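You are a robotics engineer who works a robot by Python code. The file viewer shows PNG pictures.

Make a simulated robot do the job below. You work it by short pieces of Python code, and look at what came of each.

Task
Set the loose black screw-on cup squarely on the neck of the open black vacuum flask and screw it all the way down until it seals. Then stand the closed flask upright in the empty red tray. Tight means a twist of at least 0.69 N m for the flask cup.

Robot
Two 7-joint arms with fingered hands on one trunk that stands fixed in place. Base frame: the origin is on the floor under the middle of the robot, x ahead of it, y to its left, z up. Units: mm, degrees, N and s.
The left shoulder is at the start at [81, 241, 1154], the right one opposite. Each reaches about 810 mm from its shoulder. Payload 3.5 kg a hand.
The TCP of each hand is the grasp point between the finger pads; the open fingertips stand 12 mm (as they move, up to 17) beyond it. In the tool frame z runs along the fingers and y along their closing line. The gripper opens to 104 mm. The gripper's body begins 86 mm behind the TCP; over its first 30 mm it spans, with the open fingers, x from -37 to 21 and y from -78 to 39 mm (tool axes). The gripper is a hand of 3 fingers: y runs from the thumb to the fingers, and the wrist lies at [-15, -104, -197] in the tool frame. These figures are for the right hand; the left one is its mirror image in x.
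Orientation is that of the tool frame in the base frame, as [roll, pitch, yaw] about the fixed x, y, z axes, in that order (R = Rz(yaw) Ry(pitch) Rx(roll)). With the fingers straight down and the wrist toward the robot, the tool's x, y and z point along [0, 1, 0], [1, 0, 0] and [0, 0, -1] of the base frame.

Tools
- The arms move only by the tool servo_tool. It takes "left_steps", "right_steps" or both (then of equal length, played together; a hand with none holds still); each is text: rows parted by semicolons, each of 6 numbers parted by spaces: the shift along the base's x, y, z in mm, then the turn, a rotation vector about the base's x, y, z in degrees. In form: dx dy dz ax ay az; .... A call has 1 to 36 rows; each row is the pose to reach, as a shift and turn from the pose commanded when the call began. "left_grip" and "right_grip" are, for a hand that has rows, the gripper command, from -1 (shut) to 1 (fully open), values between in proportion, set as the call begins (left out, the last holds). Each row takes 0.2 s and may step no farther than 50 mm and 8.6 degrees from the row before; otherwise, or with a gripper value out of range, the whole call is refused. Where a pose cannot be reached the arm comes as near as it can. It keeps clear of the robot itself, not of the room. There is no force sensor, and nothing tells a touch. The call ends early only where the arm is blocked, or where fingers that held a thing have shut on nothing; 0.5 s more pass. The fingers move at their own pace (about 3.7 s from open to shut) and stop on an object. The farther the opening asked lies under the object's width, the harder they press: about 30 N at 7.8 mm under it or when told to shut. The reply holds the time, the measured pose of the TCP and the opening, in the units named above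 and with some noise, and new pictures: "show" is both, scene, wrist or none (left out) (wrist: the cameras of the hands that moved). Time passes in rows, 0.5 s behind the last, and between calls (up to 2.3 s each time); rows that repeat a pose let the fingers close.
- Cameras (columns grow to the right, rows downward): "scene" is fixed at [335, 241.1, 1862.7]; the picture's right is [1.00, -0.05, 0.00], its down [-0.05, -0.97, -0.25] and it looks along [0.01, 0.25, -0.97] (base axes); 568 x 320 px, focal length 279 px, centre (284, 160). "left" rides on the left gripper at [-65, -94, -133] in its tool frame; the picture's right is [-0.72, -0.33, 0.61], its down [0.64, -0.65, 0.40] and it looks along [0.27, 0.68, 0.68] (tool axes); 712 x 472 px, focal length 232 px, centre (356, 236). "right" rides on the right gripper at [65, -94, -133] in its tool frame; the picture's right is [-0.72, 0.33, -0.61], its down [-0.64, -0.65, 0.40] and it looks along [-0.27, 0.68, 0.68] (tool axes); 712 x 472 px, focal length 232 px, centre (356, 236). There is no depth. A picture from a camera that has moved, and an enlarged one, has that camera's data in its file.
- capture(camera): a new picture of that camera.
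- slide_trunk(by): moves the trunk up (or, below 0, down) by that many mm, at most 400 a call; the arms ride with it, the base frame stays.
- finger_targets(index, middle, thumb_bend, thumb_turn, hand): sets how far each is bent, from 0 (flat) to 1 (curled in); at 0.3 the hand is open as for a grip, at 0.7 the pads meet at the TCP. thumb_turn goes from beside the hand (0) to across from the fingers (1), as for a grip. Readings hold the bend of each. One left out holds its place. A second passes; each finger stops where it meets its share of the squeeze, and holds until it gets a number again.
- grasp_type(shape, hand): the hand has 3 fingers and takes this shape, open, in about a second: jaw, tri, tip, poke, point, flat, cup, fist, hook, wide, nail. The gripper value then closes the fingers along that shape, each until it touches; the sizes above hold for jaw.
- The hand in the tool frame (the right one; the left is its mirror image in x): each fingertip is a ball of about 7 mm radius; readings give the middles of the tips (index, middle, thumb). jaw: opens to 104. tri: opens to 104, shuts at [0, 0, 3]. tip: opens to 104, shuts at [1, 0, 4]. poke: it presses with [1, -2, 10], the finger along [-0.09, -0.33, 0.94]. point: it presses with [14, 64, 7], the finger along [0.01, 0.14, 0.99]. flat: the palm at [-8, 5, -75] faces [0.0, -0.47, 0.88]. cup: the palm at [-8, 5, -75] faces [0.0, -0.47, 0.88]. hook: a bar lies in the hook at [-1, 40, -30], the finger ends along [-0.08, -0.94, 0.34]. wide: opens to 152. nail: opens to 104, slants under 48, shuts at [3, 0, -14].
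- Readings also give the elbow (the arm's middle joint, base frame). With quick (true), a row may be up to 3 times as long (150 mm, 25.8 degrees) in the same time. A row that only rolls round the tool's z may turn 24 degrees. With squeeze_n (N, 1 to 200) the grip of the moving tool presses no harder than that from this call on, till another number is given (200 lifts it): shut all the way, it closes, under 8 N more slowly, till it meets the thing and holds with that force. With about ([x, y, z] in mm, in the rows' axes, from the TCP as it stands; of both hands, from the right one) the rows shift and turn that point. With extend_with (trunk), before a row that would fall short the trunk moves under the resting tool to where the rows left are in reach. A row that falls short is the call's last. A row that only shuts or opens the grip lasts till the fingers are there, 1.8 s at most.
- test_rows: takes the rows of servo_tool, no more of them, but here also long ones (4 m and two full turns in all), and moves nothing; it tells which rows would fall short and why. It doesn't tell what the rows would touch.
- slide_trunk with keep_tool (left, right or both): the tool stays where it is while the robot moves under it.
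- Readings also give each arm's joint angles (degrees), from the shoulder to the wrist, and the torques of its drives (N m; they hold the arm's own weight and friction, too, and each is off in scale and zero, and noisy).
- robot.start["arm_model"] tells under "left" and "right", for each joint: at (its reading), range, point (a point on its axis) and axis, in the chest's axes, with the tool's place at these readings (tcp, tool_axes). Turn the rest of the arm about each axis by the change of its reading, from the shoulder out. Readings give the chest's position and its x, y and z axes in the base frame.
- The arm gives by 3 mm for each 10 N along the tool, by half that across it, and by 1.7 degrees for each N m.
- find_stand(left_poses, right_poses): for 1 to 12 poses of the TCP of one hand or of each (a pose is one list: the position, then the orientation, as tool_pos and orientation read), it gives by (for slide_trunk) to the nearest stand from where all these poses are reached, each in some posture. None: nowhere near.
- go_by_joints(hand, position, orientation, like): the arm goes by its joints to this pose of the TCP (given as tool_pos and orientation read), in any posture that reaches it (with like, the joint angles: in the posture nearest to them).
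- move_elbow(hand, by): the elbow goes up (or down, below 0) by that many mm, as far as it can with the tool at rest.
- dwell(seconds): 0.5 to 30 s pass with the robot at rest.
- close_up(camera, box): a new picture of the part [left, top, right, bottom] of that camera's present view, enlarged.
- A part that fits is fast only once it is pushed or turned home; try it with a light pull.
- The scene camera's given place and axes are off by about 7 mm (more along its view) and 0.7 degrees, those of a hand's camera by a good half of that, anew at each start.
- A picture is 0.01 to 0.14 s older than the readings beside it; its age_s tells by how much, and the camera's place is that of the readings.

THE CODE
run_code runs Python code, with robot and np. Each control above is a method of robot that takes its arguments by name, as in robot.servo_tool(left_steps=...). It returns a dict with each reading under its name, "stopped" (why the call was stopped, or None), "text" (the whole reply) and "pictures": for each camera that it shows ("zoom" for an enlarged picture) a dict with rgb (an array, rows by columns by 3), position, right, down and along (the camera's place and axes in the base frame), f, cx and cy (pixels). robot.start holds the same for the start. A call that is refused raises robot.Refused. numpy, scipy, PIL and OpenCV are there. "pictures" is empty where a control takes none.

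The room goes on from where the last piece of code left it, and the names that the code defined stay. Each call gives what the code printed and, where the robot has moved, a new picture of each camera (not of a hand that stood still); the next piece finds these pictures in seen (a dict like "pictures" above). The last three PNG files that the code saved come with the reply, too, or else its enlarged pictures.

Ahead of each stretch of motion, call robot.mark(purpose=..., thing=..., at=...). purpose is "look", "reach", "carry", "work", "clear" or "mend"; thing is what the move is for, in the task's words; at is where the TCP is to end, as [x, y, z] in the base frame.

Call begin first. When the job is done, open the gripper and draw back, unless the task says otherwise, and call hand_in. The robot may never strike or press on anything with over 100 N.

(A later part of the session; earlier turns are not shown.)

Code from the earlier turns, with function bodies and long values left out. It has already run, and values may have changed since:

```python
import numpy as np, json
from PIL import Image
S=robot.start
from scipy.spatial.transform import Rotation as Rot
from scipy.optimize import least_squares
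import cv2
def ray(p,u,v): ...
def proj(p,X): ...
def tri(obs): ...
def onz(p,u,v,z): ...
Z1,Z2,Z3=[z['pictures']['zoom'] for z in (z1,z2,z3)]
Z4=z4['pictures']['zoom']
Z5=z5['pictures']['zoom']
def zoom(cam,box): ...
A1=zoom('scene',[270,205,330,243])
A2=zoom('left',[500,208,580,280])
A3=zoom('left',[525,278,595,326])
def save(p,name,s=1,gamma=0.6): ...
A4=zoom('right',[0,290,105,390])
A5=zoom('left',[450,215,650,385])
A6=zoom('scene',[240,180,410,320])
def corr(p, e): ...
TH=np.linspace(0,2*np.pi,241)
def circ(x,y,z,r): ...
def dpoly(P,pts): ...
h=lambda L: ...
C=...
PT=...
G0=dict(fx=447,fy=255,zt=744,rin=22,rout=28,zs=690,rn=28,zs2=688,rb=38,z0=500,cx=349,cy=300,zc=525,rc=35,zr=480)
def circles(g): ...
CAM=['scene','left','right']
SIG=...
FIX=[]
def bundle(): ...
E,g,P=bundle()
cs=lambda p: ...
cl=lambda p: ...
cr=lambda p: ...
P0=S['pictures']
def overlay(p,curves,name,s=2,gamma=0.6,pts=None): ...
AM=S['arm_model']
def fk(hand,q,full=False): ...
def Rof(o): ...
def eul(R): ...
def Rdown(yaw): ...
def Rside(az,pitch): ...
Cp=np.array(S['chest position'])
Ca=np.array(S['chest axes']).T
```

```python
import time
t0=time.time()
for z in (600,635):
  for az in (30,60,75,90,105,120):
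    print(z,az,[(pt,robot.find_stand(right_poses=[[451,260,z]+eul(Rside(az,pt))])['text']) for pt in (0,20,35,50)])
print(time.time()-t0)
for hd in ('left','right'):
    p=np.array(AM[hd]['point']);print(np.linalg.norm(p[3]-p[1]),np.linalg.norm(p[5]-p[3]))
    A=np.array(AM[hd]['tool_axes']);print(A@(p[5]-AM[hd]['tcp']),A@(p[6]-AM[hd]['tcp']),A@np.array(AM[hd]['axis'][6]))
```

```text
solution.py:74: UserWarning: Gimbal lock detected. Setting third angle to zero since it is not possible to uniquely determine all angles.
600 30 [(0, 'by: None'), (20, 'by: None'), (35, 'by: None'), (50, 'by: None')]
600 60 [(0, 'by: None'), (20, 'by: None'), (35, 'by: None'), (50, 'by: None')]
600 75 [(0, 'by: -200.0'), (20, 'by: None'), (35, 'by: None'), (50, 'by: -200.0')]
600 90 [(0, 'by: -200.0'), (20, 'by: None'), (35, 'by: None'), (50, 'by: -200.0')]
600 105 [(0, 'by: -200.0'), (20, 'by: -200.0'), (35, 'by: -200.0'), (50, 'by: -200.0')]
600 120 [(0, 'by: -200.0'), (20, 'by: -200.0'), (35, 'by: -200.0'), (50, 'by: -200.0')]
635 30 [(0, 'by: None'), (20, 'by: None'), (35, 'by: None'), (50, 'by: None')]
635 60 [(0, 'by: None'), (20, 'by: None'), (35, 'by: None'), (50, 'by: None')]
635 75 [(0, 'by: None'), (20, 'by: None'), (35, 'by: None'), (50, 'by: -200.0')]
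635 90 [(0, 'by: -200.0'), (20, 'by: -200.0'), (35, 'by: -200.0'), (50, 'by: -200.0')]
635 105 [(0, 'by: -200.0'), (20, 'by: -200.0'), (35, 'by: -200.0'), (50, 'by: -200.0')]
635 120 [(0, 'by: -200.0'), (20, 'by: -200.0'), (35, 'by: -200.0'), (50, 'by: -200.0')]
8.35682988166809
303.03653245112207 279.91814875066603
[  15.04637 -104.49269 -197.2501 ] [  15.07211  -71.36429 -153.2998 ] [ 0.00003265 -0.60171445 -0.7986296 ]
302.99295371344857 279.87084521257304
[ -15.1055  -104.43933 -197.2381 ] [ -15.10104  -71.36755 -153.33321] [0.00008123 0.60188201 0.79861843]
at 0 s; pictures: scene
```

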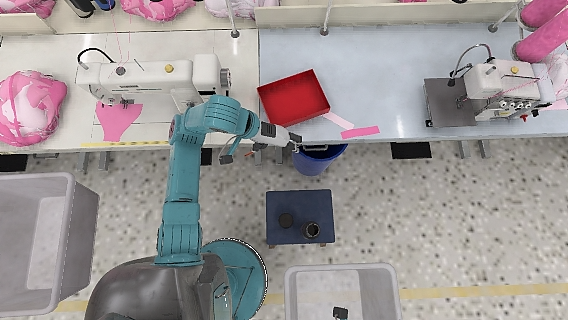

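```python
import warnings;warnings.filterwarnings('ignore')
def ik(hand,pos,R,q0,Cp=Cp,Ca=Ca,it=60,center=0.0):
    m=AM[hand];lo,hi=np.array(m['range']).T;q=np.array(q0,float)
    tp=Ca.T@(np.array(pos)-Cp);tR=Ca.T@R
    for k in range(it):
        T,A,pts,axs=fk(hand,q,True)
        e=np.r_[(tp-T)/300,Rot.from_matrix(tR@A.T).as_rotvec()]
        J=np.r_[np.cross(axs,T-pts).T/300,axs.T]
        u=(2*q-lo-hi)/(hi-lo)
        w=np.ones(7)
        for _ in range(2):
            Jw=J*w;Ji=(Jw.T@np.linalg.inv(Jw@Jw.T+1e-4*np.eye(6)))*w[:,None]
            dq=Ji@e
            if k<it-4: dq+=(np.eye(7)-Ji@J)@(-center*u**5*w)
            bad=((q<=lo+.01)&(dq<0))|((q>=hi-.01)&(dq>0))
            if not bad.any():break
            w[bad]=0
        n=np.abs(dq).max()
        if n>0.25:dq*=0.25/n
        q=np.clip(q+np.degrees(dq),lo,hi)
        if n<1e-4:break
    T,A,pts,axs=fk(hand,q,True)
    err=np.linalg.norm(tp-T)+3*np.degrees(np.linalg.norm(Rot.from_matrix(tR@A.T).as_rotvec()))
    return q,err,Cp+Ca@pts[3]
C2=Cp+[0,0,-220]
rng=np.random.default_rng(0)
def sols(hand,pos,R,Cp,n=12,Ca=Ca):
    lo,hi=np.array(AM[hand]['range']).T;out=[]
    for i in range(n):
        q,e,el=ik(hand,pos,R,lo+(hi-lo)*rng.uniform(.1,.9,7),Cp,Ca,it=80,center=0.3)
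        if e<1 and not any(np.abs(q-o[0]).max()<25 for o in out): out.append((q,el,np.minimum(q-lo,hi-q).min()))
    return out
for az,pt in [(90,10),(100,10),(110,10),(100,20),(110,20)]:
    for q,el,mg in sols('right',[451,260,615],Rside(az,pt),C2): print('R',az,pt,np.round(q),np.round(el),round(mg))
for yaw in range(-180,180,30):
    for q,el,mg in sols('left',[451,260,710],Rdown(yaw),C2,10): print('L',yaw,np.round(q),np.round(el),round(mg))
```

```text
R 90 10 [ 46.  -3. -83.  72. 128.  23.  -4.] [ 262. -197.  696.] 20
R 90 10 [  20.  -16.  -44.   72. -147.   11. -134.] [ 154. -138.  659.] 7
R 90 10 [  70.   -7. -117.   72.  -45.  -43. -152.] [ 332. -177.  778.] 16
R 100 10 [  39.   -5.  -64.   68. -127.    5. -126.] [ 236. -186.  680.] 18
R 100 10 [ 38.  -6. -63.  68.  59.  -5.  47.] [ 232. -184.  678.] 17
R 100 10 [ 41.  -5. -68.  68.  28.  -3.  83.] [ 244. -190.  684.] 18
R 110 10 [ 59.  -3. -91.  59.  35.  11. 101.] [ 307. -195.  738.] 20
R 110 10 [  66.   -4. -104.   59. -112.  -17.  -99.] [ 325. -190.  763.] 19
R 110 10 [ 40.  -9. -55.  59. 102. -21.  -1.] [ 242. -169.  688.] 14
R 100 20 [  83.   -9. -125.   74.  -38.  -33. -151.] [ 357. -171.  832.] 14
R 100 20 [  34.   -9.  -55.   74. -149.   22. -119.] [ 216. -171.  672.] 14
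R 100 20 [ 40.  -5. -64.  74.  21. -18.  82.] [ 242. -188.  684.] 18
R 110 20 [  57.   -2.  -83.   67. -119.    7. -117.] [ 304. -202.  733.] 21
R 110 20 [ 60.  -2. -88.  67.  45.  -4.  84.] [ 313. -203.  743.] 21
R 110 20 [  76.   -5. -113.   67.  -69.  -14. -137.] [ 348. -190.  802.] 18
R 110 20 [ 51.  -3. -73.  67.  69. -13.  46.] [ 284. -196.  715.] 20
R 110 20 [  70.   -3. -103.   67.  116.    8.   29.] [ 337. -199.  779.] 20
L -180 [-56. 147.  55. 114.  90. -99. 163.] [ 330.  385. 1028.] 0
L -150 [ 120.   31. -122.  100.  -75.  104.    1.] [ 341.  374. 1012.] 11
L -120 [-66. 147.  63.  88. -64. 107.  20.] [342. 383. 988.] 0
L -120 [ -66.  147.   63.   88.  116. -107. -160.] [342. 383. 988.] 0
L -120 [ 109.   35. -109.   88.  112. -111. -158.] [342. 389. 968.] 4
L -120 [ 115.   32. -119.   88.  -63.  105.   20.] [343. 380. 994.] 10
L -90 [-60. 147.  51.  82. -46.  97.  35.] [ 336.  386. 1008.] 0
L -90 [ 110.   38. -112.   82.  -55.  104.   41.] [333. 403. 970.] 11
L -90 [ 104.   39. -101.   82.  120. -109. -135.] [332. 409. 946.] 6
L -60 [ 123.  -23.  134.   83. -127.  -98.  167.] [ 351.  142. 1028.] 0
L -60 [-55. 143.  41.  83. -31.  84.  51.] [ 318.  405. 1025.] 4
L -60 [123. -22. 135.  83.  52.  97. -12.] [ 351.  145. 1031.] 1
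L -60 [ 104.   46. -102.   83.  -52.   97.   66.] [309. 439. 945.] 18
L -60 [  96.   47.  -90.   83.  122. -102. -111.] [308. 440. 920.] 13
L -30 [ 85.  56. -74.  91. 118. -91. -85.] [269. 474. 892.] 24
L -30 [-48. 136.  35.  91. -24.  68.  70.] [ 286.  439. 1034.] 11
L -30 [126. -19. 135.  91.  65.  94.   6.] [ 352.  163. 1045.] 4
L 0 [ 86.  66. -77. 103. -64.  70. 121.] [224. 506. 905.] 41
L 0 [130. -18. 135. 103.  79.  88.  20.] [ 344.  167. 1064.] 5
L 0 [ 68.  63. -54. 103. 108. -79. -56.] [224. 498. 865.] 36
L 0 [-39. 128.  26. 103. -25.  46.  93.] [ 246.  469. 1045.] 19
L 30 [135. -20. 137. 117.  95.  78.  33.] [ 330.  157. 1085.] 3
L 30 [ 86.  75. -80. 117. -81.  54. 158.] [186. 524. 914.] 14
L 30 [-26. 132.   9. 117. -21.  20. 114.] [ 222.  461. 1086.] 15
L 30 [ -24.  147.   -2.  117. -148.  -21. -113.] [ 246.  405. 1128.] 0
L 30 [ 52.  68. -39. 117.  91. -68. -21.] [185. 513. 853.] 27
L 30 [-38. 115.  33. 117. 118. -33. -32.] [ 200.  508. 1011.] 27
L 60 [142. -23. 144. 129. 113.  63.  45.] [ 308.  138. 1107.] 0
L 60 [  82.   77.  -77.  129. -111.   56. -153.] [175. 528. 912.] 15
L 60 [ 60.  74. -51. 129.  68. -62.  24.] [173. 524. 880.] 15
L 60 [ -24.  125.   13.  129. -115.   22. -130.] [ 203.  482. 1070.] 15
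L 60 [-28. 118.  22. 129.  69. -29.  42.] [ 194.  502. 1037.] 15
L 90 [  88.   71.  -84.  136. -130.   75. -110.] [204. 516. 913.] 8
L 90 [-34. 123.  30. 136.  49. -52.  91.] [ 222.  485. 1045.] 8
L 90 [ 82.  71. -77. 136.  49. -77.  69.] [203. 516. 902.] 8
L 120 [-43. 133.  41. 135.  58. -74. 122.] [ 270.  447. 1050.] 9
L 120 [ -41.  136.   38.  135. -122.   72.  -57.] [ 270.  439. 1062.] 9
L 120 [ 99.  59. -96. 135.  50. -96. 106.] [261. 484. 930.] 9
L 150 [ 113.   45. -111.  127.   67. -104.  140.] [308. 436. 978.] 11
L 150 [ 119.   43. -118.  127. -111.   99.  -39.] [ 308.  430. 1000.] 16
L 150 [  33.  -21.   -1.  127.  -60. -114.   22.] [218. 131. 688.] 1
at 0 s; pictures: none, as the robot has not moved
```

```python
robot.mark(purpose='reach',thing='black screw-on cup',at=[347,311,505])
r=robot.slide_trunk(by=-205)
print(r['text'])
last=r
```

```text
t: 3.2
left_tool_pos: [323.4, 470.2, 933.8]
left_orientation: [-180.0, -0.1, 90.0]
left_gripper_width: 103.7
left_shape: jaw
left_bend: [0.3, 0.3, 0.3, 0.97]
left_fingertips: [[-6.3, 58.0, 2.7], [10.9, 58.8, 3.5], [0.0, -58.9, 1.5]]
left_joint angles: [-17.8, 67.1, 108.8, 126.6, 104.6, -115.5, 16.2]
left_joint torques: [0.13, 6.87, 4.25, -1.76, 0.04, 0.39, 0.11]
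left_elbow: [93.8, 527.7, 879.7]
right_tool_pos: [543.3, 29.6, 946.7]
right_orientation: [179.9, -0.1, 89.9]
right_gripper_width: 103.7
right_shape: jaw
right_bend: [0.3, 0.3, 0.3, 0.97]
right_fingertips: [[6.0, 57.6, 3.3], [-10.9, 60.1, 3.8], [0.1, -59.0, 2.1]]
right_joint angles: [140.8, 8.8, -78.9, 98.2, -99.2, 100.7, -92.4]
right_joint torques: [11.9, 1.47, 6.67, -2.72, -0.38, 0.24, -0.06]
right_elbow: [435.2, -260.5, 1084.2]
trunk travel left (down, up): [-47.0, 707.0]
chest position: [148.9, -0.2, 951.5]
chest axes: [[0.9115, 0.0, -0.4112], [0.0, 1.0, 0.0], [0.4112, 0.0, 0.9115]]
at 3 s; pictures: scene, right, left
```

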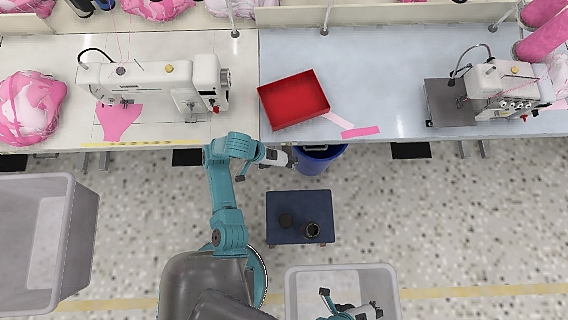

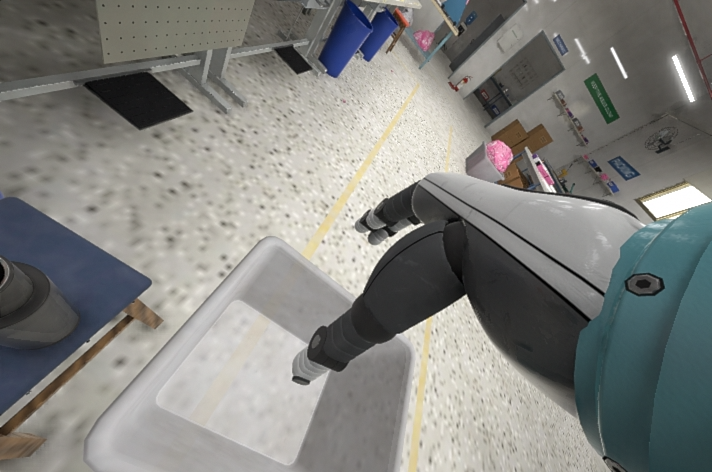

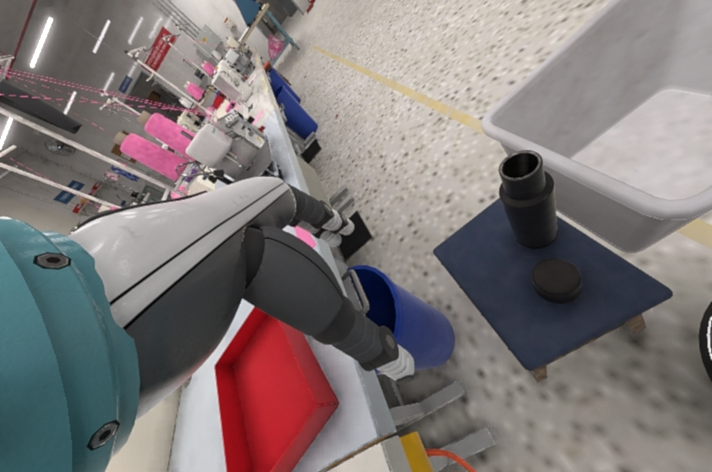

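```python
B1=zoom('left',[470,145,610,255])
B2=zoom('left',[515,252,600,308])
B3=zoom('left',[205,300,355,472])
B4=zoom('scene',[245,60,345,150])
B5=zoom('right',[0,250,160,400])
save(B1,'a1.png',2);save(B2,'a2.png',2);save(B3,'a3.png',2,0.9)
```

```text
at 3 s; pictures: a1.png, a2.png, a3.png
```

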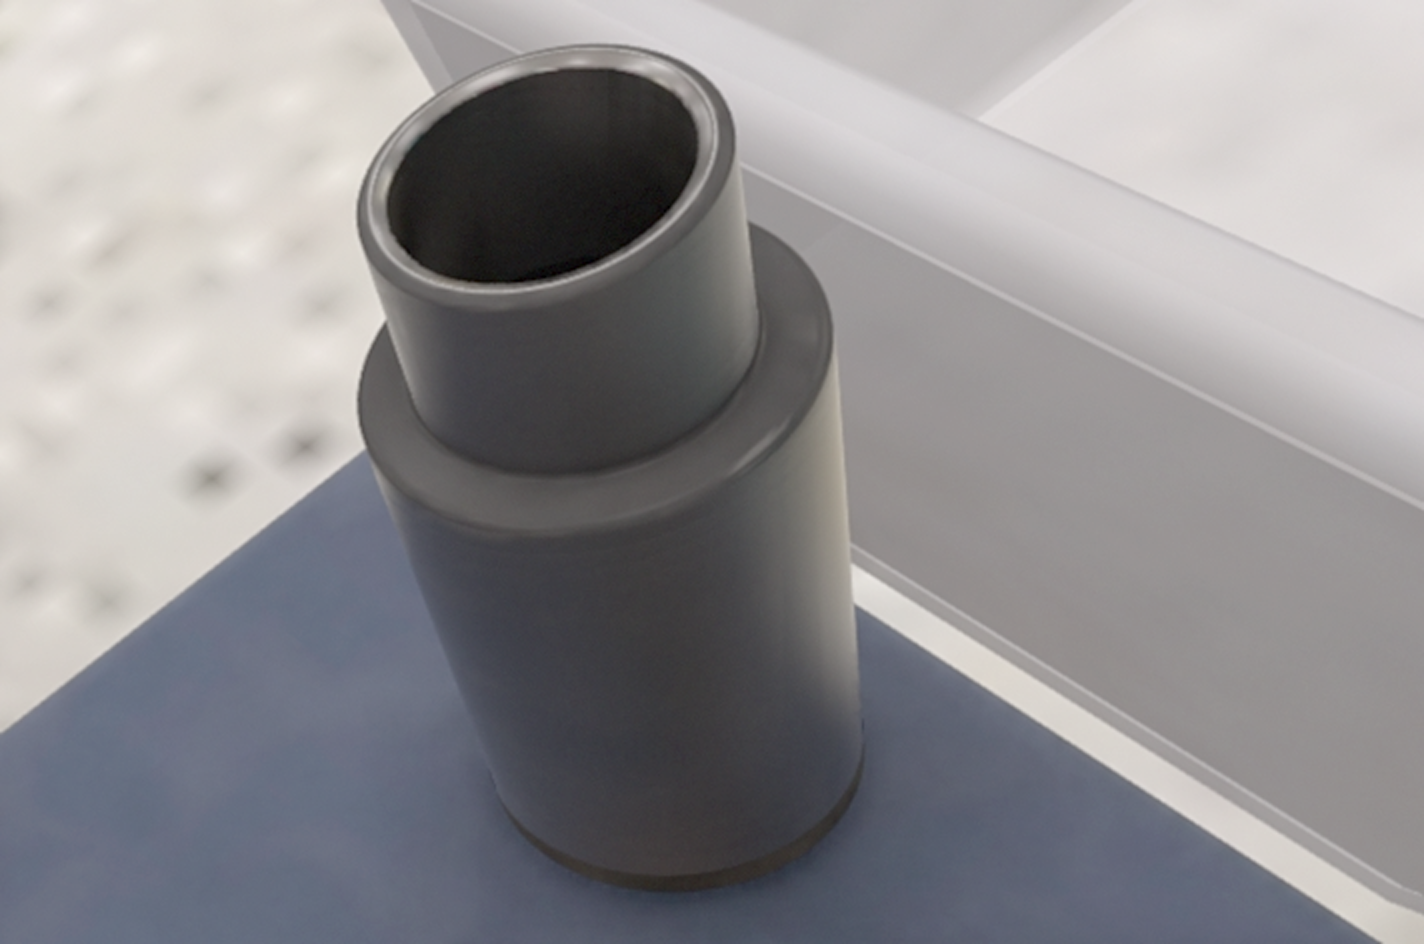

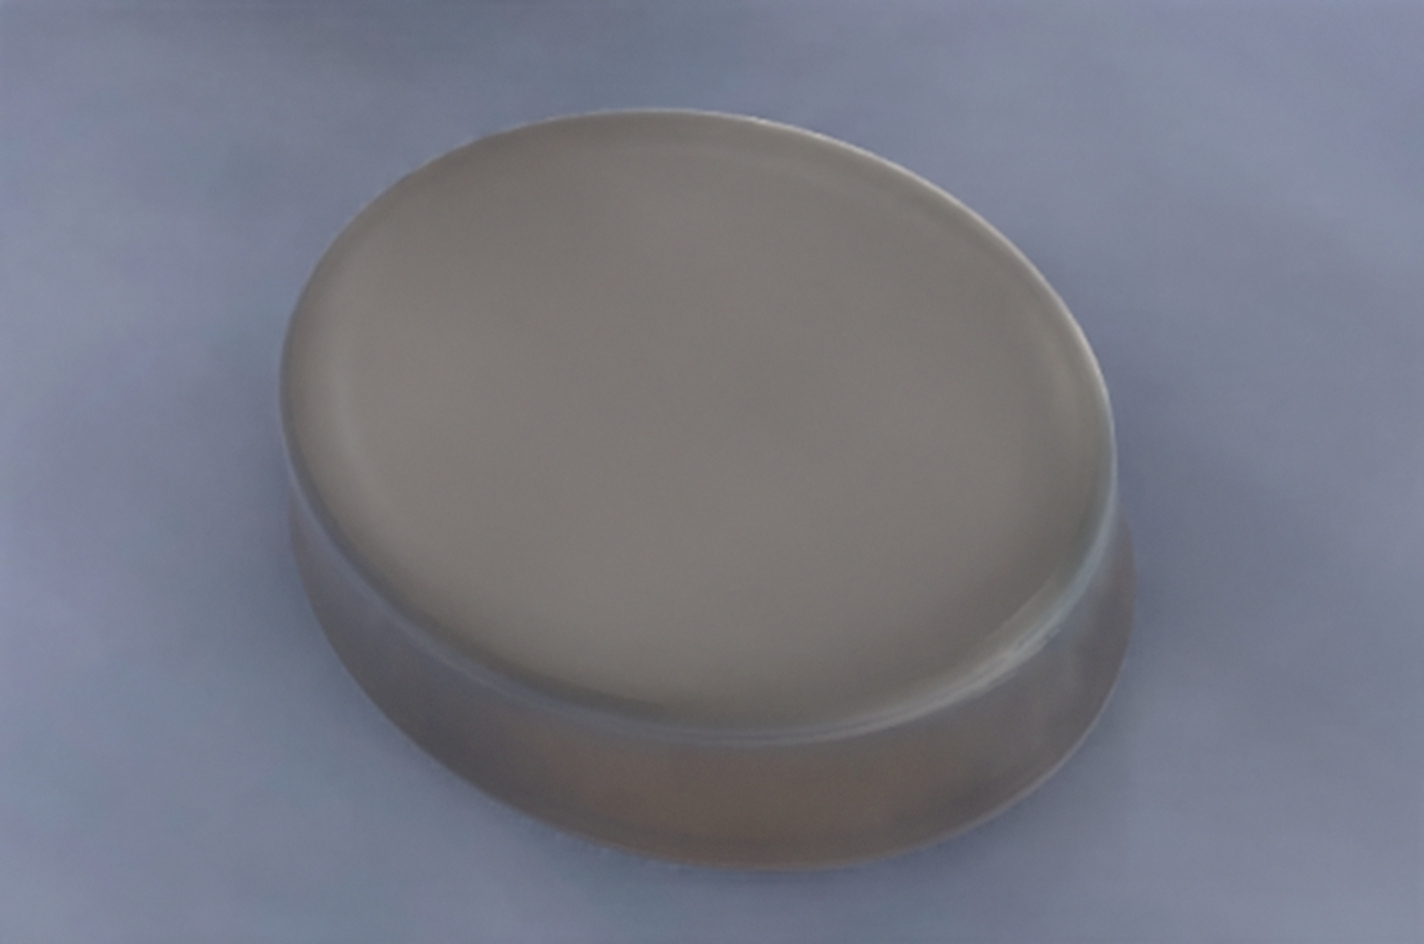

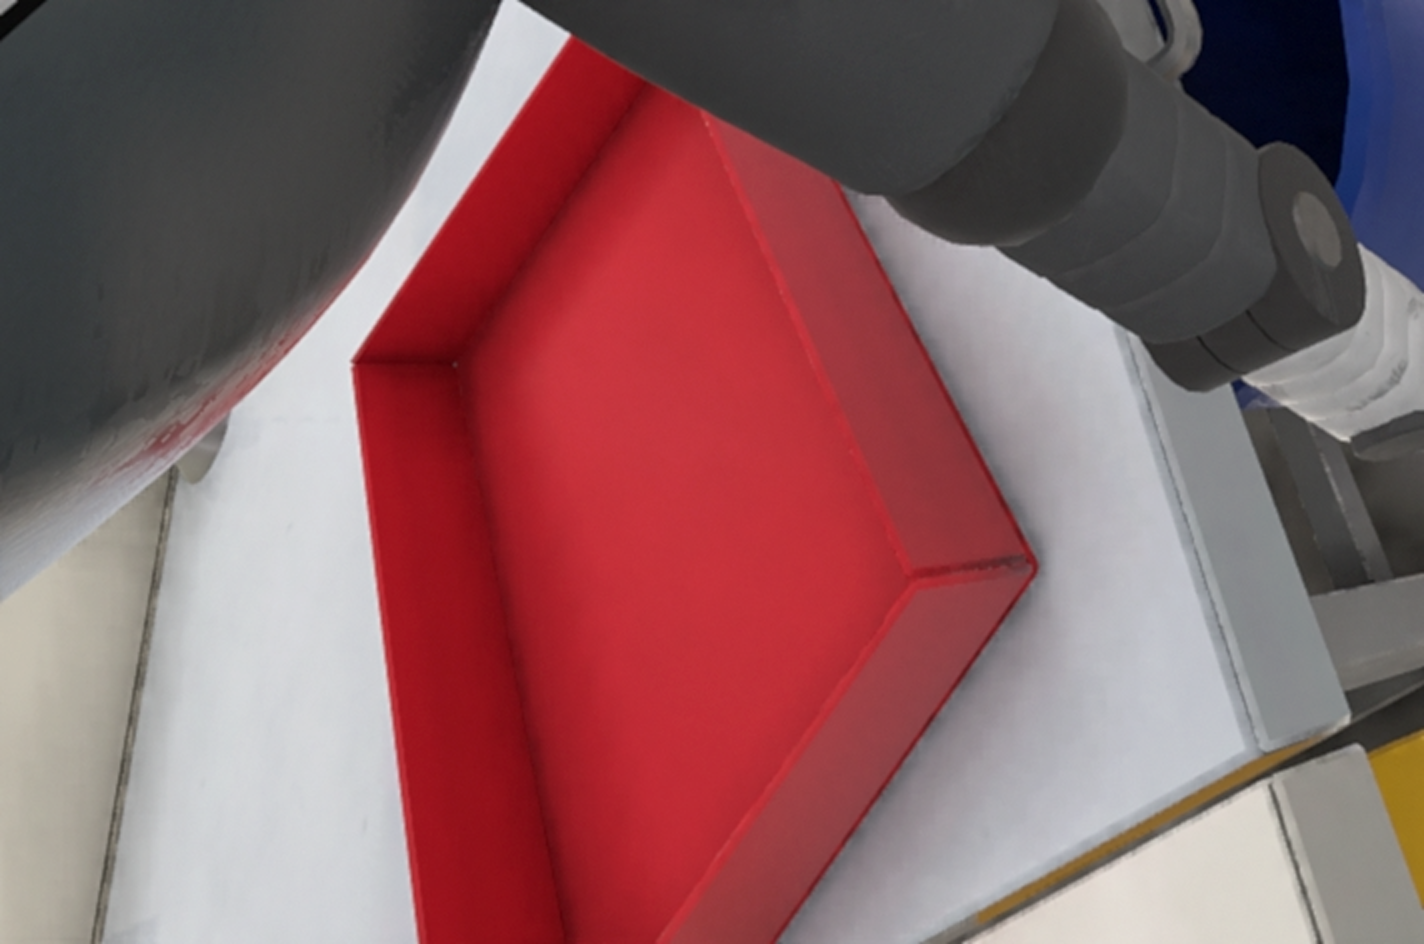

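```python
save(B4,'a4.png',2,0.9);save(B5,'a5.png',2)
```

```text
at 3 s; pictures: a4.png, a5.png
```

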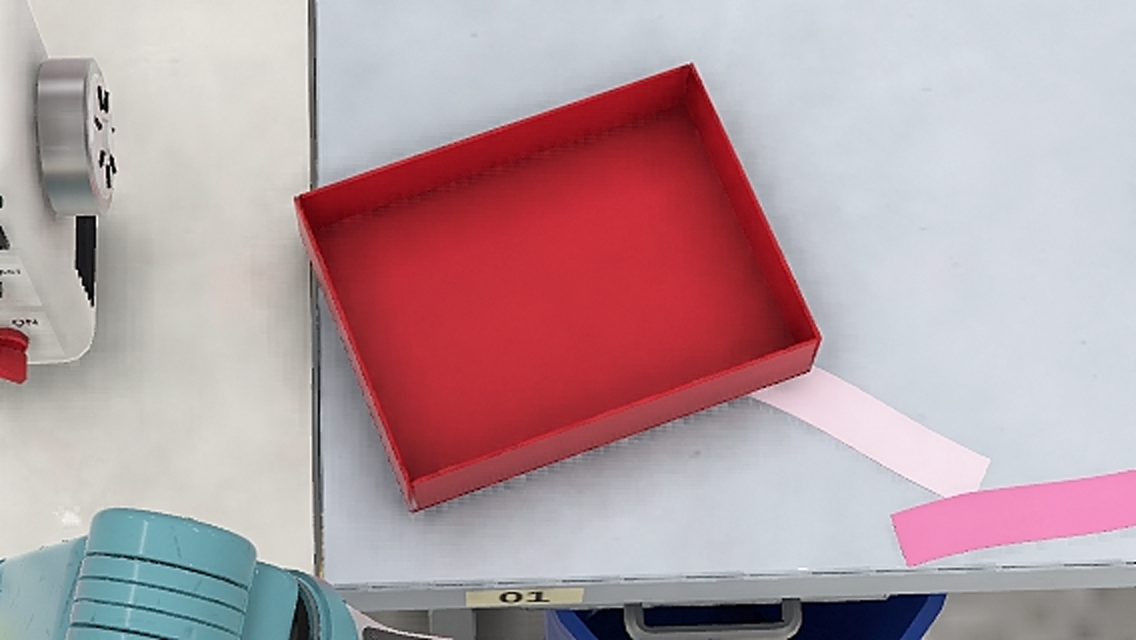

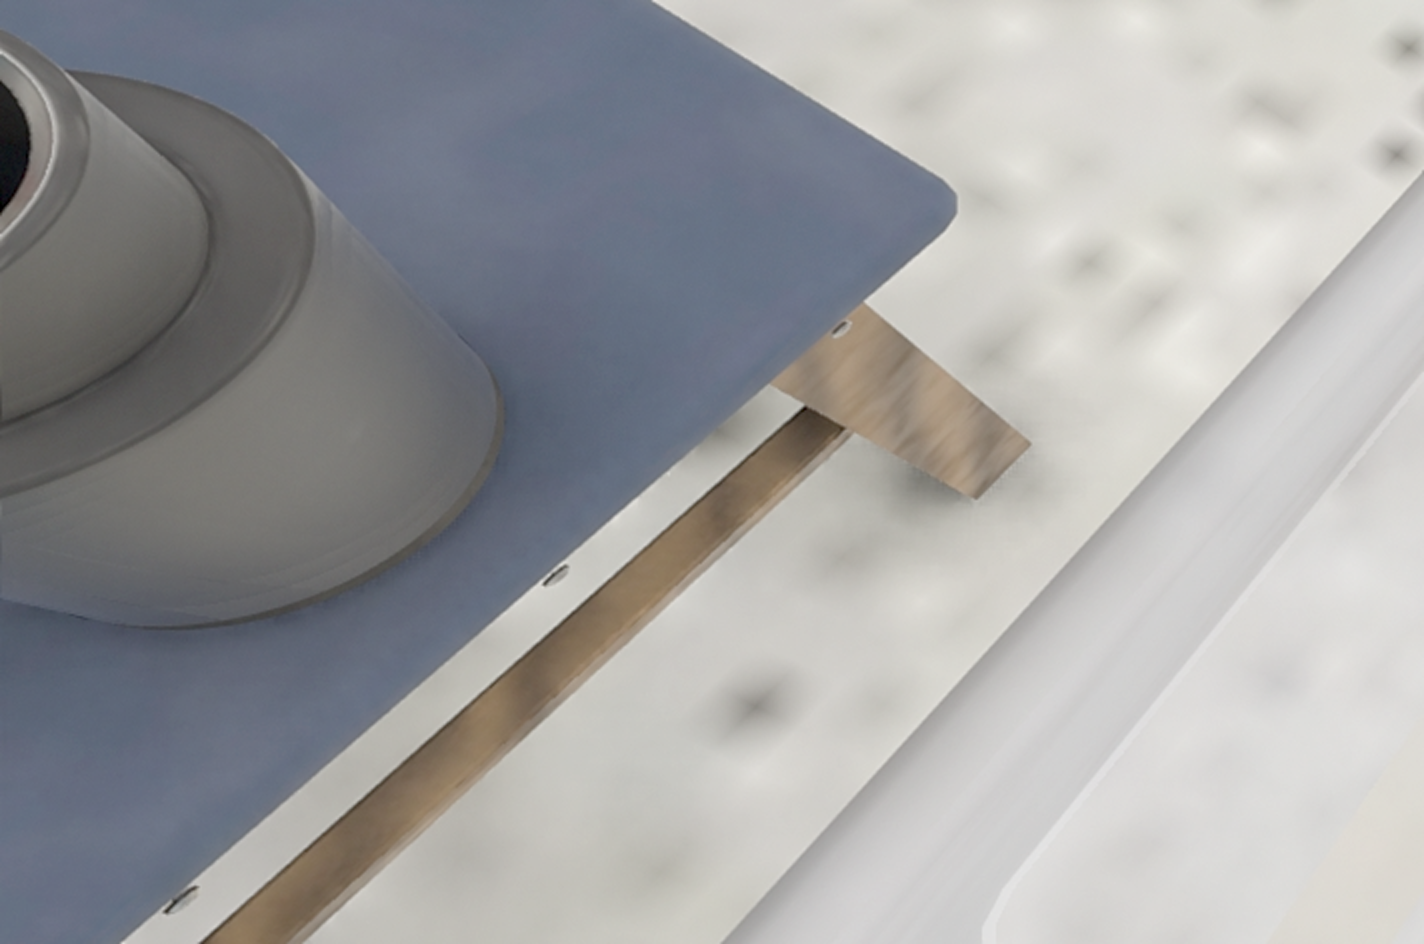

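```python
C+=[('in','left',B1,h([(388,212),(600,68),(698,150),(500,283),(450,111),(650,231),(420,266)])),
('out','left',B1,h([(357,215),(600,44),(736,145),(490,310)])),
('nb','left',B1,h([(545,474),(450,447),(700,425),(760,330)])),
('sh','left',B1,h([(358,400),(833,330),(540,538),(760,460),(420,500)])),
('bot','left',B1,h([(665,891),(863,760),(550,858),(800,852)])),
('ct','left',B2,h([(280,380),(660,108),(1117,460),(760,745),(900,168),(400,180),(420,635),(1010,668)])),
('cb','left',B2,h([(770,870),(1135,585),(500,802),(1040,788),(350,672)])),
('nb','right',B5,h([(210,235),(100,377),(10,421)])),
('sh','right',B5,h([(314,235),(200,404),(10,495),(200,98)])),
('bot','right',B5,h([(504,410),(190,629),(400,560)])),
('out','right',B5,h([(91,135)])),('in','right',B5,h([(30,145)]))]
PT['r6'].append(('right',B5,181/2,900/2));PT['r7'].append(('right',B5,556/2,575/2));PT['r8'].append(('right',B5,842/2,328/2))
PT['f1'].append(('left',B1,150,222.5)) if False else None
PT['t1']+= [('left',B3,352/2,361/2),('scene',B4,693/2,63/2)]
PT['t2']=[('left',B3,913/2,578/2),('scene',B4,411/2,484/2),('left',Z5,434,233)]
PT['t2b']=[('left',B3,1038/2,568/2),('scene',B4,415/2,513/2),('left',Z5,471,231)]
PT['b1']=[('left',B3,1262/2,752/2),('left',Z5,580,297)]
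G0['rcb']=37
def circles(g):
    return dict([('in',circ(g['fx'],g['fy'],g['zt'],g['rin'])),('out',circ(g['fx'],g['fy'],g['zt']-1.5,g['rout'])),('nb',circ(g['fx'],g['fy'],g['zs'],g['rn'])),('sh',circ(g['fx'],g['fy'],g['zs2'],g['rb'])),('bot',circ(g['fx'],g['fy'],g['z0']+1,g['rb'])),('ct',circ(g['cx'],g['cy'],g['zc']-1.5,g['rc'])),('cb',circ(g['cx'],g['cy'],g['z0'],g['rcb']))])
def vkey(c,p): return (c,)+tuple(np.round(np.array(p['position']),1))
def bundle():
    keys=list(G0);pk=list(PT)
    vk=sorted({vkey(c,p) for n,c,p,_ in C if c!='scene'}|{vkey(c,p) for k in PT for c,p,u,v in PT[k] if c!='scene'})
    nk=len(keys);npk=3*len(pk)
    x0=np.concatenate([np.zeros(18),[G0[k] for k in keys]]+[tri([(p,u,v) for c,p,u,v in PT[k]])[0] for k in pk]+[np.zeros(6*len(vk))])
    def un(x):
        E={c:x[6*i:6*i+6] for i,c in enumerate(CAM)}
        g=dict(zip(keys,x[18:18+nk]));P=dict(zip(pk,x[18+nk:18+nk+npk].reshape(-1,3)));V=dict(zip(vk,x[18+nk+npk:].reshape(-1,6)))
        return E,g,P,V
    def res(x):
        E,g,P,V=un(x);r=[E[c]/SIG[c] for c in CAM]+[v/np.array([.5,.5,.5,.08,.08,.08]) for v in V.values()];cs=circles(g)
        cc=lambda c,p:corr(p,E[c]+V.get(vkey(c,p),0))
        for n,c,p,pts in C:
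            r.append(dpoly(proj(cc(c,p),cs[n]),pts)/max(1.2,p['f']*0.001))
        for k in pk:
            for c,p,u,v in PT[k]:
                r.append((proj(cc(c,p),P[k])[0]-[u,v])/max(1.2,p['f']*0.0015))
            if k[0]=='f': r.append([P[k][2]/2])
            if k[0]=='r': r.append([(P[k][2]-g['zr'])/2])
        r.append([(P['t1'][2]-P['t2'][2])/1.]);r.append((P['t2']-P['t2b'])[:2]/1.5)
        return np.concatenate(r)
    s=least_squares(res,x0,loss='soft_l1',x_scale='jac',max_nfev=30)
    cov=np.linalg.pinv(s.jac.T@s.jac);sd=np.sqrt(np.diag(cov))
    E,g,P,V=un(s.x)
    print('views',len(vk),'rms',np.sqrt(np.mean(s.fun**2)),'max',np.abs(s.fun).max())
    for c in CAM: print(c,np.round(E[c],2))
    print({k:(round(g[k],1),round(sd[18+i],1)) for i,k in enumerate(keys)})
    print({k:np.round(v).tolist() for k,v in P.items()})
    G0.update(g)
    return E,g,P
G0.update(g)
E,g,P=bundle()
print([np.round(onz(cs(B4),u/2,v/2,P['t2'][2])) for u,v in [(294,198),(693,63),(821,339),(411,484)]])
```

```text
views 4 rms 0.5267564102772497 max 1.9386842333545873
scene [ 0.26 -3.77 -8.77  0.41 -0.09 -0.87]
left [-0.91  1.64  1.65 -0.15 -0.08  0.18]
right [1.85 2.21 4.95 0.11 0.34 0.06]
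{'fx': (454.8, 2.9), 'fy': (259.1, 2.4), 'zt': (719.4, 3.4), 'rin': (22.3, 0.1), 'rout': (27.3, 0.2), 'zs': (663.1, 3.5), 'rn': (27.5, 0.2), 'zs2': (657.8, 3.5), 'rb': (37.6, 0.2), 'z0': (469.5, 4.3), 'cx': (350.0, 3.0), 'cy': (310.8, 2.4), 'zc': (524.4, 4.1), 'rc': (34.9, 0.2), 'zr': (451.5, 4.8), 'rcb': (37.5, 0.3)}
{'r1': [300.0, 464.0, 452.0], 'r2': [379.0, 464.0, 451.0], 'r4': [539.0, 463.0, 451.0], 'r5': [299.0, 198.0, 451.0], 'r6': [380.0, 198.0, 451.0], 'r7': [460.0, 198.0, 452.0], 'r8': [539.0, 198.0, 452.0], 'f1': [842.0, 127.0, 0.0], 'f2': [885.0, 128.0, 0.0], 'f3': [906.0, 170.0, -0.0], 't1': [485.0, 937.0, 803.0], 't2': [307.0, 668.0, 803.0], 't2b': [306.0, 668.0, 759.0], 'b1': [252.0, 619.0, 759.0]}
[array([240., 852., 803.]), array([485., 937., 803.]), array([549., 750., 803.]), array([306., 667., 803.])]
at 3 s; pictures: none, as the robot has not moved
```

```python
CMD={'left':(np.array(last['left_tool_pos']),Rdown(90)),'right':(np.array(last['right_tool_pos']),Rdown(90))}
def rows(hand,poses):
    p0,R0=CMD[hand]
    return '; '.join(' '.join('%.2f'%v for v in np.r_[np.array(p)-p0,np.degrees(Rot.from_matrix(R@R0.T).as_rotvec())]) for p,R in poses)
Cp2=np.array(last['chest position']);Ca2=np.array(last['chest axes']).T
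L=[([340,400,780],Rdown(105)),([347,320,620],Rdown(130)),([347,311,505],Rdown(130)),([347,311,650],Rdown(130)),([370,305,770],Rdown(140)),([451,260,770],Rdown(150)),([451,260,710],Rdown(150))]+[([451,260,710],Rdown(y)) for y in range(130,-200,-20)]
r=robot.test_rows(left_steps=rows('left',L));print(r['text'])
Rr=Rside(100,20)
Rw=[(np.array([451,260,615])-Rr[:,2]*110,Rr),([451,260,615],Rr)]
r=robot.test_rows(right_steps=rows('right',Rw));print(r['text'])
print(r.keys())
```

```text
left hand would fall short: row 1, 2, 3, 4, 5, 6, 7, 8, 9, 10, 11, 12, 13, 20, 21, 22, 23, 24 (row 1: joint 4 at its end (1 is at the shoulder); short by 86.0 mm and 8.0 degrees; another posture of the arm reaches the last pose; with extend_with the robot looks for a place from which the rows are in reach)
left fingertips at the last pose, as now bent (base frame): [[466.0, 317.0, 706.0], [450.0, 321.0, 705.0], [440.0, 203.0, 707.0]]
every row is in reach
right fingertips at the last pose, as now bent (base frame): [[507.0, 275.0, 621.0], [509.0, 270.0, 605.0], [392.0, 251.0, 616.0]]
dict_keys(['stopped', 'text', 'every row is in reach', 'right fingertips at the last pose, as now bent (base frame)', 'pictures'])
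at 3 s; pictures: scene
```

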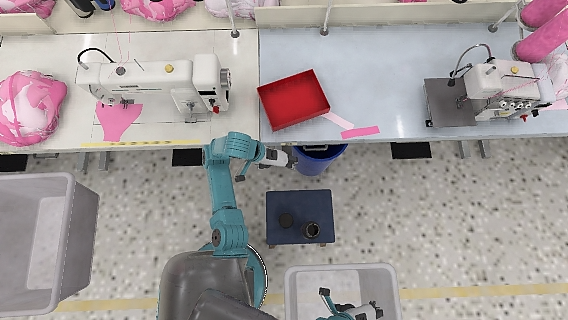

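```python
def chest(dz):
    z=951.5+dz;pt=np.radians(np.interp(z,[951.5,1157.8],[24.28,9.74]))
    return np.array([361*np.sin(pt),0,z]),Rot.from_rotvec([0,pt,0]).as_matrix()
F=np.array([455,259.])
for dz in (0,30,60):
    c,a=chest(dz);print('--- dz',dz)
    for az,pt in [(100,15),(105,25)]:
        q,e,el=ik('right',[455,259,620],Rside(az,pt),[70,-2,-83,67,-119,7,-117],c,a,center=0.3);print('R',az,pt,np.round(q),round(e,1),np.round(el))
    for seq in (range(90,211,30),range(60,-181,-30)):
        q=[95,71,-77,136,49,-77,69]
        for yaw in seq:
            q,e,el=ik('left',[455,259,703],Rdown(yaw),q,c,a,center=0.3);print('L',yaw,np.round(q),round(e,1),np.round(el))
```

```text
--- dz 0
R 100 15 [  29.   -9.  -51.   86. -152.   22. -130.] 0.0 [ 211. -169.  652.]
R 105 25 [  38.   -7.  -56.   89. -160.   33. -119.] 0.0 [ 251. -181.  659.]
L 90 [ 126.   76. -114.  144.   49.  -69.   76.] 42.5 [265. 527. 951.]
L 120 [ 126.   57. -114.  144.   52.  -95.  119.] 37.9 [350. 481. 968.]
L 150 [ 125.   48. -112.  144.   67. -110.  155.] 0.0 [387. 447. 972.]
L 180 [ 119.   46. -105.  130.   83. -115.  172.] 20.2 [397. 437. 957.]
L 210 [ 152.   22. -147.  111.  122.  -82.  172.] 51.3 [ 407.  339. 1100.]
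L 60 [ 99.  89. -86. 144.  62. -51.  33.] 8.4 [202. 541. 936.]
L 30 [ 82.  87. -67. 134.  93. -49. -17.] 0.0 [207. 541. 931.]
L 0 [ 75.  78. -56. 122. 110. -67. -54.] 0.0 [245. 530. 901.]
L -30 [ 87.  68. -66. 113. 117. -85. -78.] 0.0 [296. 509. 891.]
L -60 [ 104.   59.  -85.  107.  120.  -96. -101.] 0.0 [344. 484. 913.]
L -90 [ 114.   51.  -98.  106.  118. -103. -123.] 0.0 [380. 455. 939.]
L -120 [ 121.   44. -107.  111.  112. -107. -143.] 0.0 [402. 430. 964.]
L -150 [ 127.   40. -114.  120.  102. -107. -162.] 0.0 [411. 414. 987.]
L -180 [ 140.   49. -126.  135.   89. -110. -172.] 132.0 [ 368.  453. 1023.]
--- dz 30
R 100 15 [  32.   -8.  -54.   78. -144.   14. -132.] 0.0 [ 223. -176.  686.]
R 105 25 [  38.   -7.  -57.   81. -154.   26. -123.] 0.0 [ 249. -181.  692.]
L 90 [ 115.   75. -113.  144.   37.  -68.   82.] 23.4 [259. 525. 967.]
L 120 [ 109.   60. -107.  144.   41.  -97.  117.] 18.8 [331. 487. 956.]
L 150 [ 114.   48. -110.  140.   59. -110.  152.] 0.0 [377. 447. 970.]
L 180 [ 110.   44. -103.  127.   76. -115.  172.] 13.0 [390. 431. 959.]
L 210 [ 108.   45.  -99.  105.   88. -115.  172.] 84.7 [387. 434. 954.]
L 60 [ 71.  86. -67. 142.  53. -49.  36.] 0.0 [200. 539. 950.]
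L 30 [ 67.  84. -59. 131.  88. -47. -18.] 0.0 [206. 538. 943.]
L 0 [ 66.  74. -52. 119. 106. -67. -56.] 0.0 [241. 524. 909.]
L -30 [ 82.  65. -66. 108. 113. -84. -81.] 0.0 [291. 503. 907.]
L -60 [  98.   57.  -85.  102.  117.  -94. -105.] 0.0 [339. 477. 930.]
L -90 [ 108.   48.  -99.  102.  115. -102. -126.] 0.0 [375. 448. 954.]
L -120 [ 115.   42. -108.  107.  108. -105. -146.] 0.0 [397. 423. 978.]
L -150 [ 121.   38. -115.  116.   98. -105. -164.] 0.0 [ 406.  407. 1001.]
L -180 [ 141.   41. -134.  131.   85.  -98. -172.] 113.6 [ 376.  422. 1073.]
--- dz 60
R 100 15 [  37.   -6.  -62.   68. -133.    4. -134.] 0.0 [ 243. -181.  725.]
R 105 25 [  39.   -7.  -60.   72. -147.   18. -126.] 0.0 [ 253. -180.  729.]
L 90 [ 66.  74. -71. 144.  28. -74.  76.] 0.0 [227. 523. 935.]
L 120 [  80.   61.  -86.  143.   29. -101.  109.] 0.0 [292. 491. 922.]
L 150 [ 102.   48. -106.  135.   51. -110.  148.] 0.0 [361. 447. 966.]
L 180 [ 102.   42. -102.  123.   70. -115.  172.] 3.5 [381. 423. 963.]
L 210 [  98.   43.  -94.  101.   81. -115.  172.] 74.6 [377. 425. 951.]
L 60 [ 65.  82. -69. 137.  48. -47.  36.] 0.0 [199. 535. 963.]
L 30 [ 62.  80. -61. 126.  85. -45. -20.] 0.0 [205. 533. 956.]
L 0 [ 61.  70. -52. 114. 103. -65. -59.] 0.0 [237. 516. 922.]
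L -30 [ 76.  62. -66. 103. 111. -82. -85.] 0.0 [286. 494. 923.]
L -60 [  92.   54.  -85.   97.  114.  -93. -108.] 0.0 [335. 467. 946.]
L -90 [ 102.   46.  -98.   96.  111. -100. -129.] 0.0 [370. 438. 969.]
L -120 [ 109.   40. -108.  102.  104. -103. -148.] 0.0 [391. 414. 990.]
L -150 [ 115.   36. -117.  111.   94. -102. -166.] 0.0 [ 401.  399. 1014.]
L -180 [ 145.    7. -147.  127.   93.  -61. -172.] 100.3 [ 403.  264. 1158.]
at 3 s; pictures: none, as the robot has not moved
```

```python
for yp in (90,110):
    L=[([340,465,800],Rdown(90)),([350,420,660],Rdown(90)),([350,360,590],Rdown(yp)),([350,311,555],Rdown(yp)),([350,311,505],Rdown(yp)),([352,315,545],Rdown(yp)),([410,375,640],Rdown(yp)),([455,370,740],Rdown(120)),([460,320,770],Rdown(145)),([455,259,770],Rdown(160)),([455,259,703],Rdown(160))]+[([455,259,703],Rdown(y)) for y in range(140,-200,-20)]
    r=robot.test_rows(left_steps=rows('left',L));print(r['text'])
```

```text
left hand would fall short: row 2, 3, 4, 5, 6, 7, 8, 9, 10, 11, 12, 13, 14, 15, 16, 17, 24 (row 2: joint 4 at its end (1 is at the shoulder); short by 88.0 mm and 0.0 degrees; another posture of the arm reaches the last pose; with extend_with the robot looks for a place from which the rows are in reach)
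left fingertips at the last pose, as now bent (base frame): [[460.0, 318.0, 699.0], [443.0, 319.0, 698.0], [454.0, 201.0, 700.0]]
left hand would fall short: row 2, 3, 4, 5, 6, 7, 8, 9, 10, 11, 12, 13, 14, 15, 16, 17, 24 (row 2: joint 4 at its end (1 is at the shoulder); short by 88.0 mm and 0.0 degrees; another posture of the arm reaches the last pose; with extend_with the robot looks for a place from which the rows are in reach)
left fingertips at the last pose, as now bent (base frame): [[460.0, 318.0, 699.0], [443.0, 319.0, 698.0], [454.0, 201.0, 700.0]]
at 3 s; pictures: scene
```

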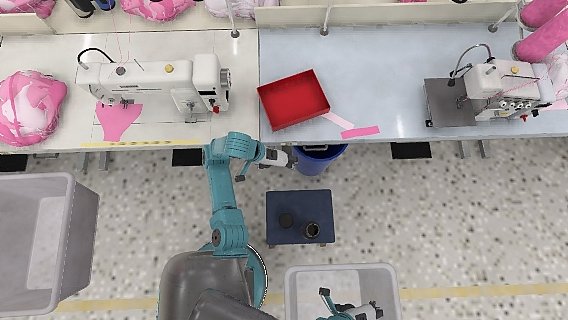

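```python
from scipy.spatial.transform import Slerp
def ease(n,a=0.25):
    t=np.arange(1,n+1)/n;v=1/(1-a)
    return np.where(t<a,v*t*t/(2*a),np.where(t>1-a,1-v*(1-t)**2/(2*a),v*(t-a/2)))
def bez(P,s):
    P=[np.array(p,float) for p in P]
    while len(P)>1:P=[a*(1-s)+b*s for a,b in zip(P,P[1:])]
    return P[0]
def slerp(R0,R1,s): return Rot.from_rotvec(Rot.from_matrix(R1@R0.T).as_rotvec()*s).as_matrix()@R0
def path(hand,ctrl,R1,n,rs=lambda s:s):
    p0,R0=CMD[hand]
    return [(bez([p0]+ctrl,s),slerp(R0,R1,rs(s))) for s in ease(n)]
def steps(hand,P):
    Q=[CMD[hand]]+list(P)
    return round(max(np.linalg.norm(np.array(a[0])-b[0]) for a,b in zip(Q,Q[1:])),1),round(max(np.degrees(Rot.from_matrix(a[1]@b[1].T).magnitude()) for a,b in zip(Q,Q[1:])),1)
def wd(P):
    sh=np.array(last['chest position'])+np.array(last['chest axes']).T@[20,240.5,0]
    return [round(np.linalg.norm(p+R@[15,-104.5,-197.2]-sh)) for p,R in P]
CMD={'left':(np.array([322.9,471,933.0]),Rdown(90)),'right':(np.array([543,29,947.]),Rdown(90))}
Rr=Rside(100,15);GR=np.array([455,259,622.])
PL=path('left',[[350,450,790],[349,311,680],[349,311,585]],Rdown(-5),16)
PR=path('right',[[500,40,740],GR-Rr[:,2]*90],Rr,16)
print(steps('left',PL),steps('right',PR),wd(PL))
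print(robot.test_rows(left_steps=rows('left',PL),right_steps=rows('right',PR))['text'])
L=PL+[([349,311,505],Rdown(-5)),([352,320,650],Rdown(-5)),([385,315,765],Rdown(10)),([455,259,770],Rdown(35)),([455,259,703],Rdown(35))]+[([455,259,703],Rdown(y)) for y in range(15,-170,-20)]
Rw=PR+[(GR,Rr)]*(len(L)-len(PR))
print(len(L),wd(L[16:]))
print(robot.test_rows(left_steps=rows('left',L),right_steps=rows('right',Rw))['text'])
```

```text
(35.9, 7.9) (31.9, 6.3) [311, 307, 299, 289, 279, 270, 263, 259, 259, 262, 269, 281, 293, 304, 311, 314]
every row is in reach
left fingertips at the last pose, as now bent (base frame): [[337.0, 254.0, 582.0], [354.0, 251.0, 581.0], [354.0, 370.0, 583.0]]
right fingertips at the last pose, as now bent (base frame): [[526.0, 188.0, 651.0], [528.0, 185.0, 635.0], [411.0, 166.0, 646.0]]
31 [361, 294, 281, 267, 269, 305, 338, 364, 384, 394, 396, 388, 371, 347, 315]
left hand would fall short: row 28, 29, 30, 31 (row 28: joint 4 at its end (1 is at the shoulder); short by 2.0 mm and 199.0 degrees; another posture of the arm reaches the last pose; with extend_with the robot looks for a place from which the rows are in reach)
left fingertips at the last pose, as now bent (base frame): [[445.0, 317.0, 700.0], [429.0, 313.0, 699.0], [470.0, 202.0, 701.0]]
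right fingertips at the last pose, as now bent (base frame): [[511.0, 274.0, 628.0], [513.0, 271.0, 611.0], [396.0, 251.0, 622.0]]
at 3 s; pictures: scene
```

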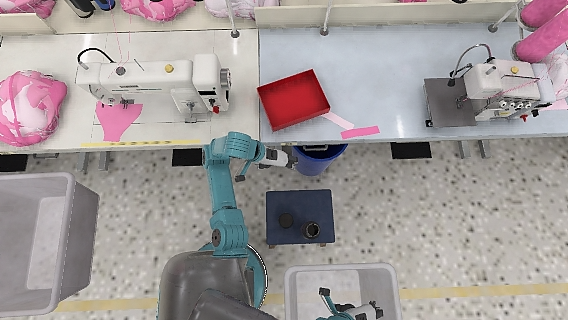

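```python
def rows(hand,poses):
    p0,R0=CMD[hand];prev=np.zeros(3);out=[]
    for p,R in poses:
        v=np.degrees(Rot.from_matrix(R@R0.T).as_rotvec());n=np.linalg.norm(v)
        if n>1e-6: v=min((v/n*(n+360*k) for k in (-1,0,1)),key=lambda w:np.linalg.norm(w-prev))
        prev=v;out.append(' '.join('%.2f'%a for a in np.r_[np.array(p)-p0,v]))
    return '; '.join(out)
def rep(r,hands=('left','right')):
    for hd in hands:
        p,R=CMD[hd]
        print(hd,'pos',r[hd+'_tool_pos'],'dp',np.round(np.array(r[hd+'_tool_pos'])-p,1),'dR',np.round(np.degrees(Rot.from_matrix(Rof(r[hd+'_orientation'])@R.T).as_rotvec()),2),'w',r[hd+'_gripper_width'])
        print('   q',r[hd+'_joint angles'],'tq',r[hd+'_joint torques'],'tips',r[hd+'_fingertips'])
    print('   t',r['t'],'stopped',r['stopped'],'chest',r['chest position'])
LOG=[]
def go(left=None,right=None,quiet=False,**kw):
    global last
    if left: kw['left_steps']=rows('left',left)
    if right: kw['right_steps']=rows('right',right)
    r=robot.servo_tool(**kw);last=r
    if left: CMD['left']=(np.array(left[-1][0],float),left[-1][1])
    if right: CMD['right']=(np.array(right[-1][0],float),right[-1][1])
    LOG.append((dict(CMD),r))
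    if r['stopped']: print(r['text'])
    if not quiet: rep(r)
    return r
t=robot.test_rows(left_steps=rows('left',L),right_steps=rows('right',Rw))['text'];print(t)
if t.startswith('every'):
    robot.mark(purpose='reach',thing='black screw-on cup (left hand) and vacuum flask (right hand)',at=[349,311,505])
    r=go(PL,PR)
```

```text
every row is in reach
left fingertips at the last pose, as now bent (base frame): [[445.0, 317.0, 700.0], [429.0, 313.0, 699.0], [470.0, 202.0, 701.0]]
right fingertips at the last pose, as now bent (base frame): [[511.0, 274.0, 628.0], [513.0, 271.0, 611.0], [396.0, 251.0, 622.0]]
left pos [347.8, 312.1, 584.0] dp [-1.2  1.1 -1. ] dR [ 0.01  0.1  -0.2 ] w 103.7
   q [-13.4, 67.7, 13.6, 126.0, 96.6, -68.6, -76.5] tq [2.59, 5.3, 5.45, 1.93, 0.52, 0.02, 0.06] tips [[-6.3, 58.0, 2.7], [10.9, 58.8, 3.5], [0.0, -58.9, 1.5]]
right pos [469.4, 175.2, 647.1] dp [-0.7  1.8  1.8] dR [-0.27 -0.18 -0.18] w 103.7
   q [38.9, 11.0, -58.5, 103.2, -159.5, 23.2, -101.3] tq [6.19, -3.05, 2.81, 4.86, -0.02, -0.6, -0.02] tips [[6.0, 57.6, 3.3], [-10.9, 60.1, 3.8], [0.1, -59.0, 2.1]]
   t 7.0 stopped None chest [146.9, 0.1, 953.3]
at 7 s; pictures: scene, right, left
```

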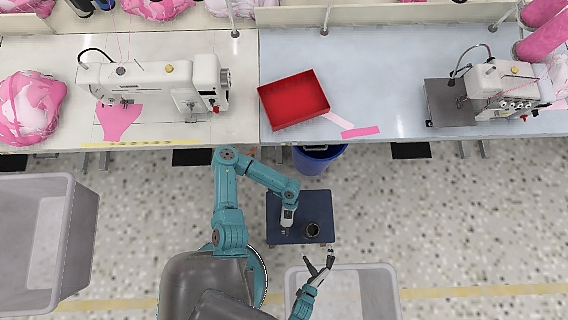

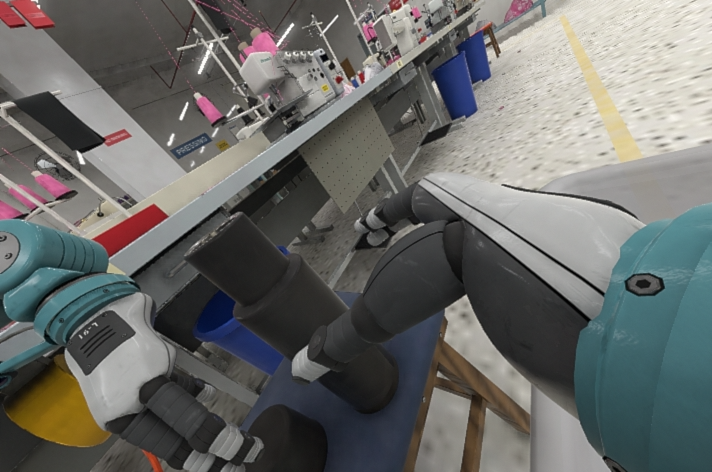

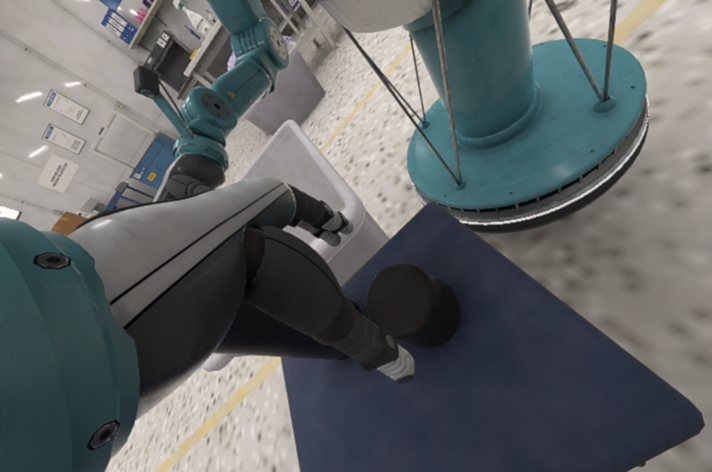

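```python
D1=zoom('left',[340,250,490,360])
D2=zoom('right',[165,200,345,330])
D3=zoom('right',[225,340,425,472])
save(D1,'a1.png',2,0.5);save(D2,'a2.png',2,0.5);save(D3,'a3.png',2,0.5)
c=robot.capture(camera='left');print(c['text'],c['pictures']['left']['position'],D1['position'],seen['left']['position'])
```

```text
taken [290.9 411.3 716. ] [290.9 411.3 716. ] [290.9 411.3 716. ]
at 7 s; pictures: a1.png, a2.png, a3.png
```

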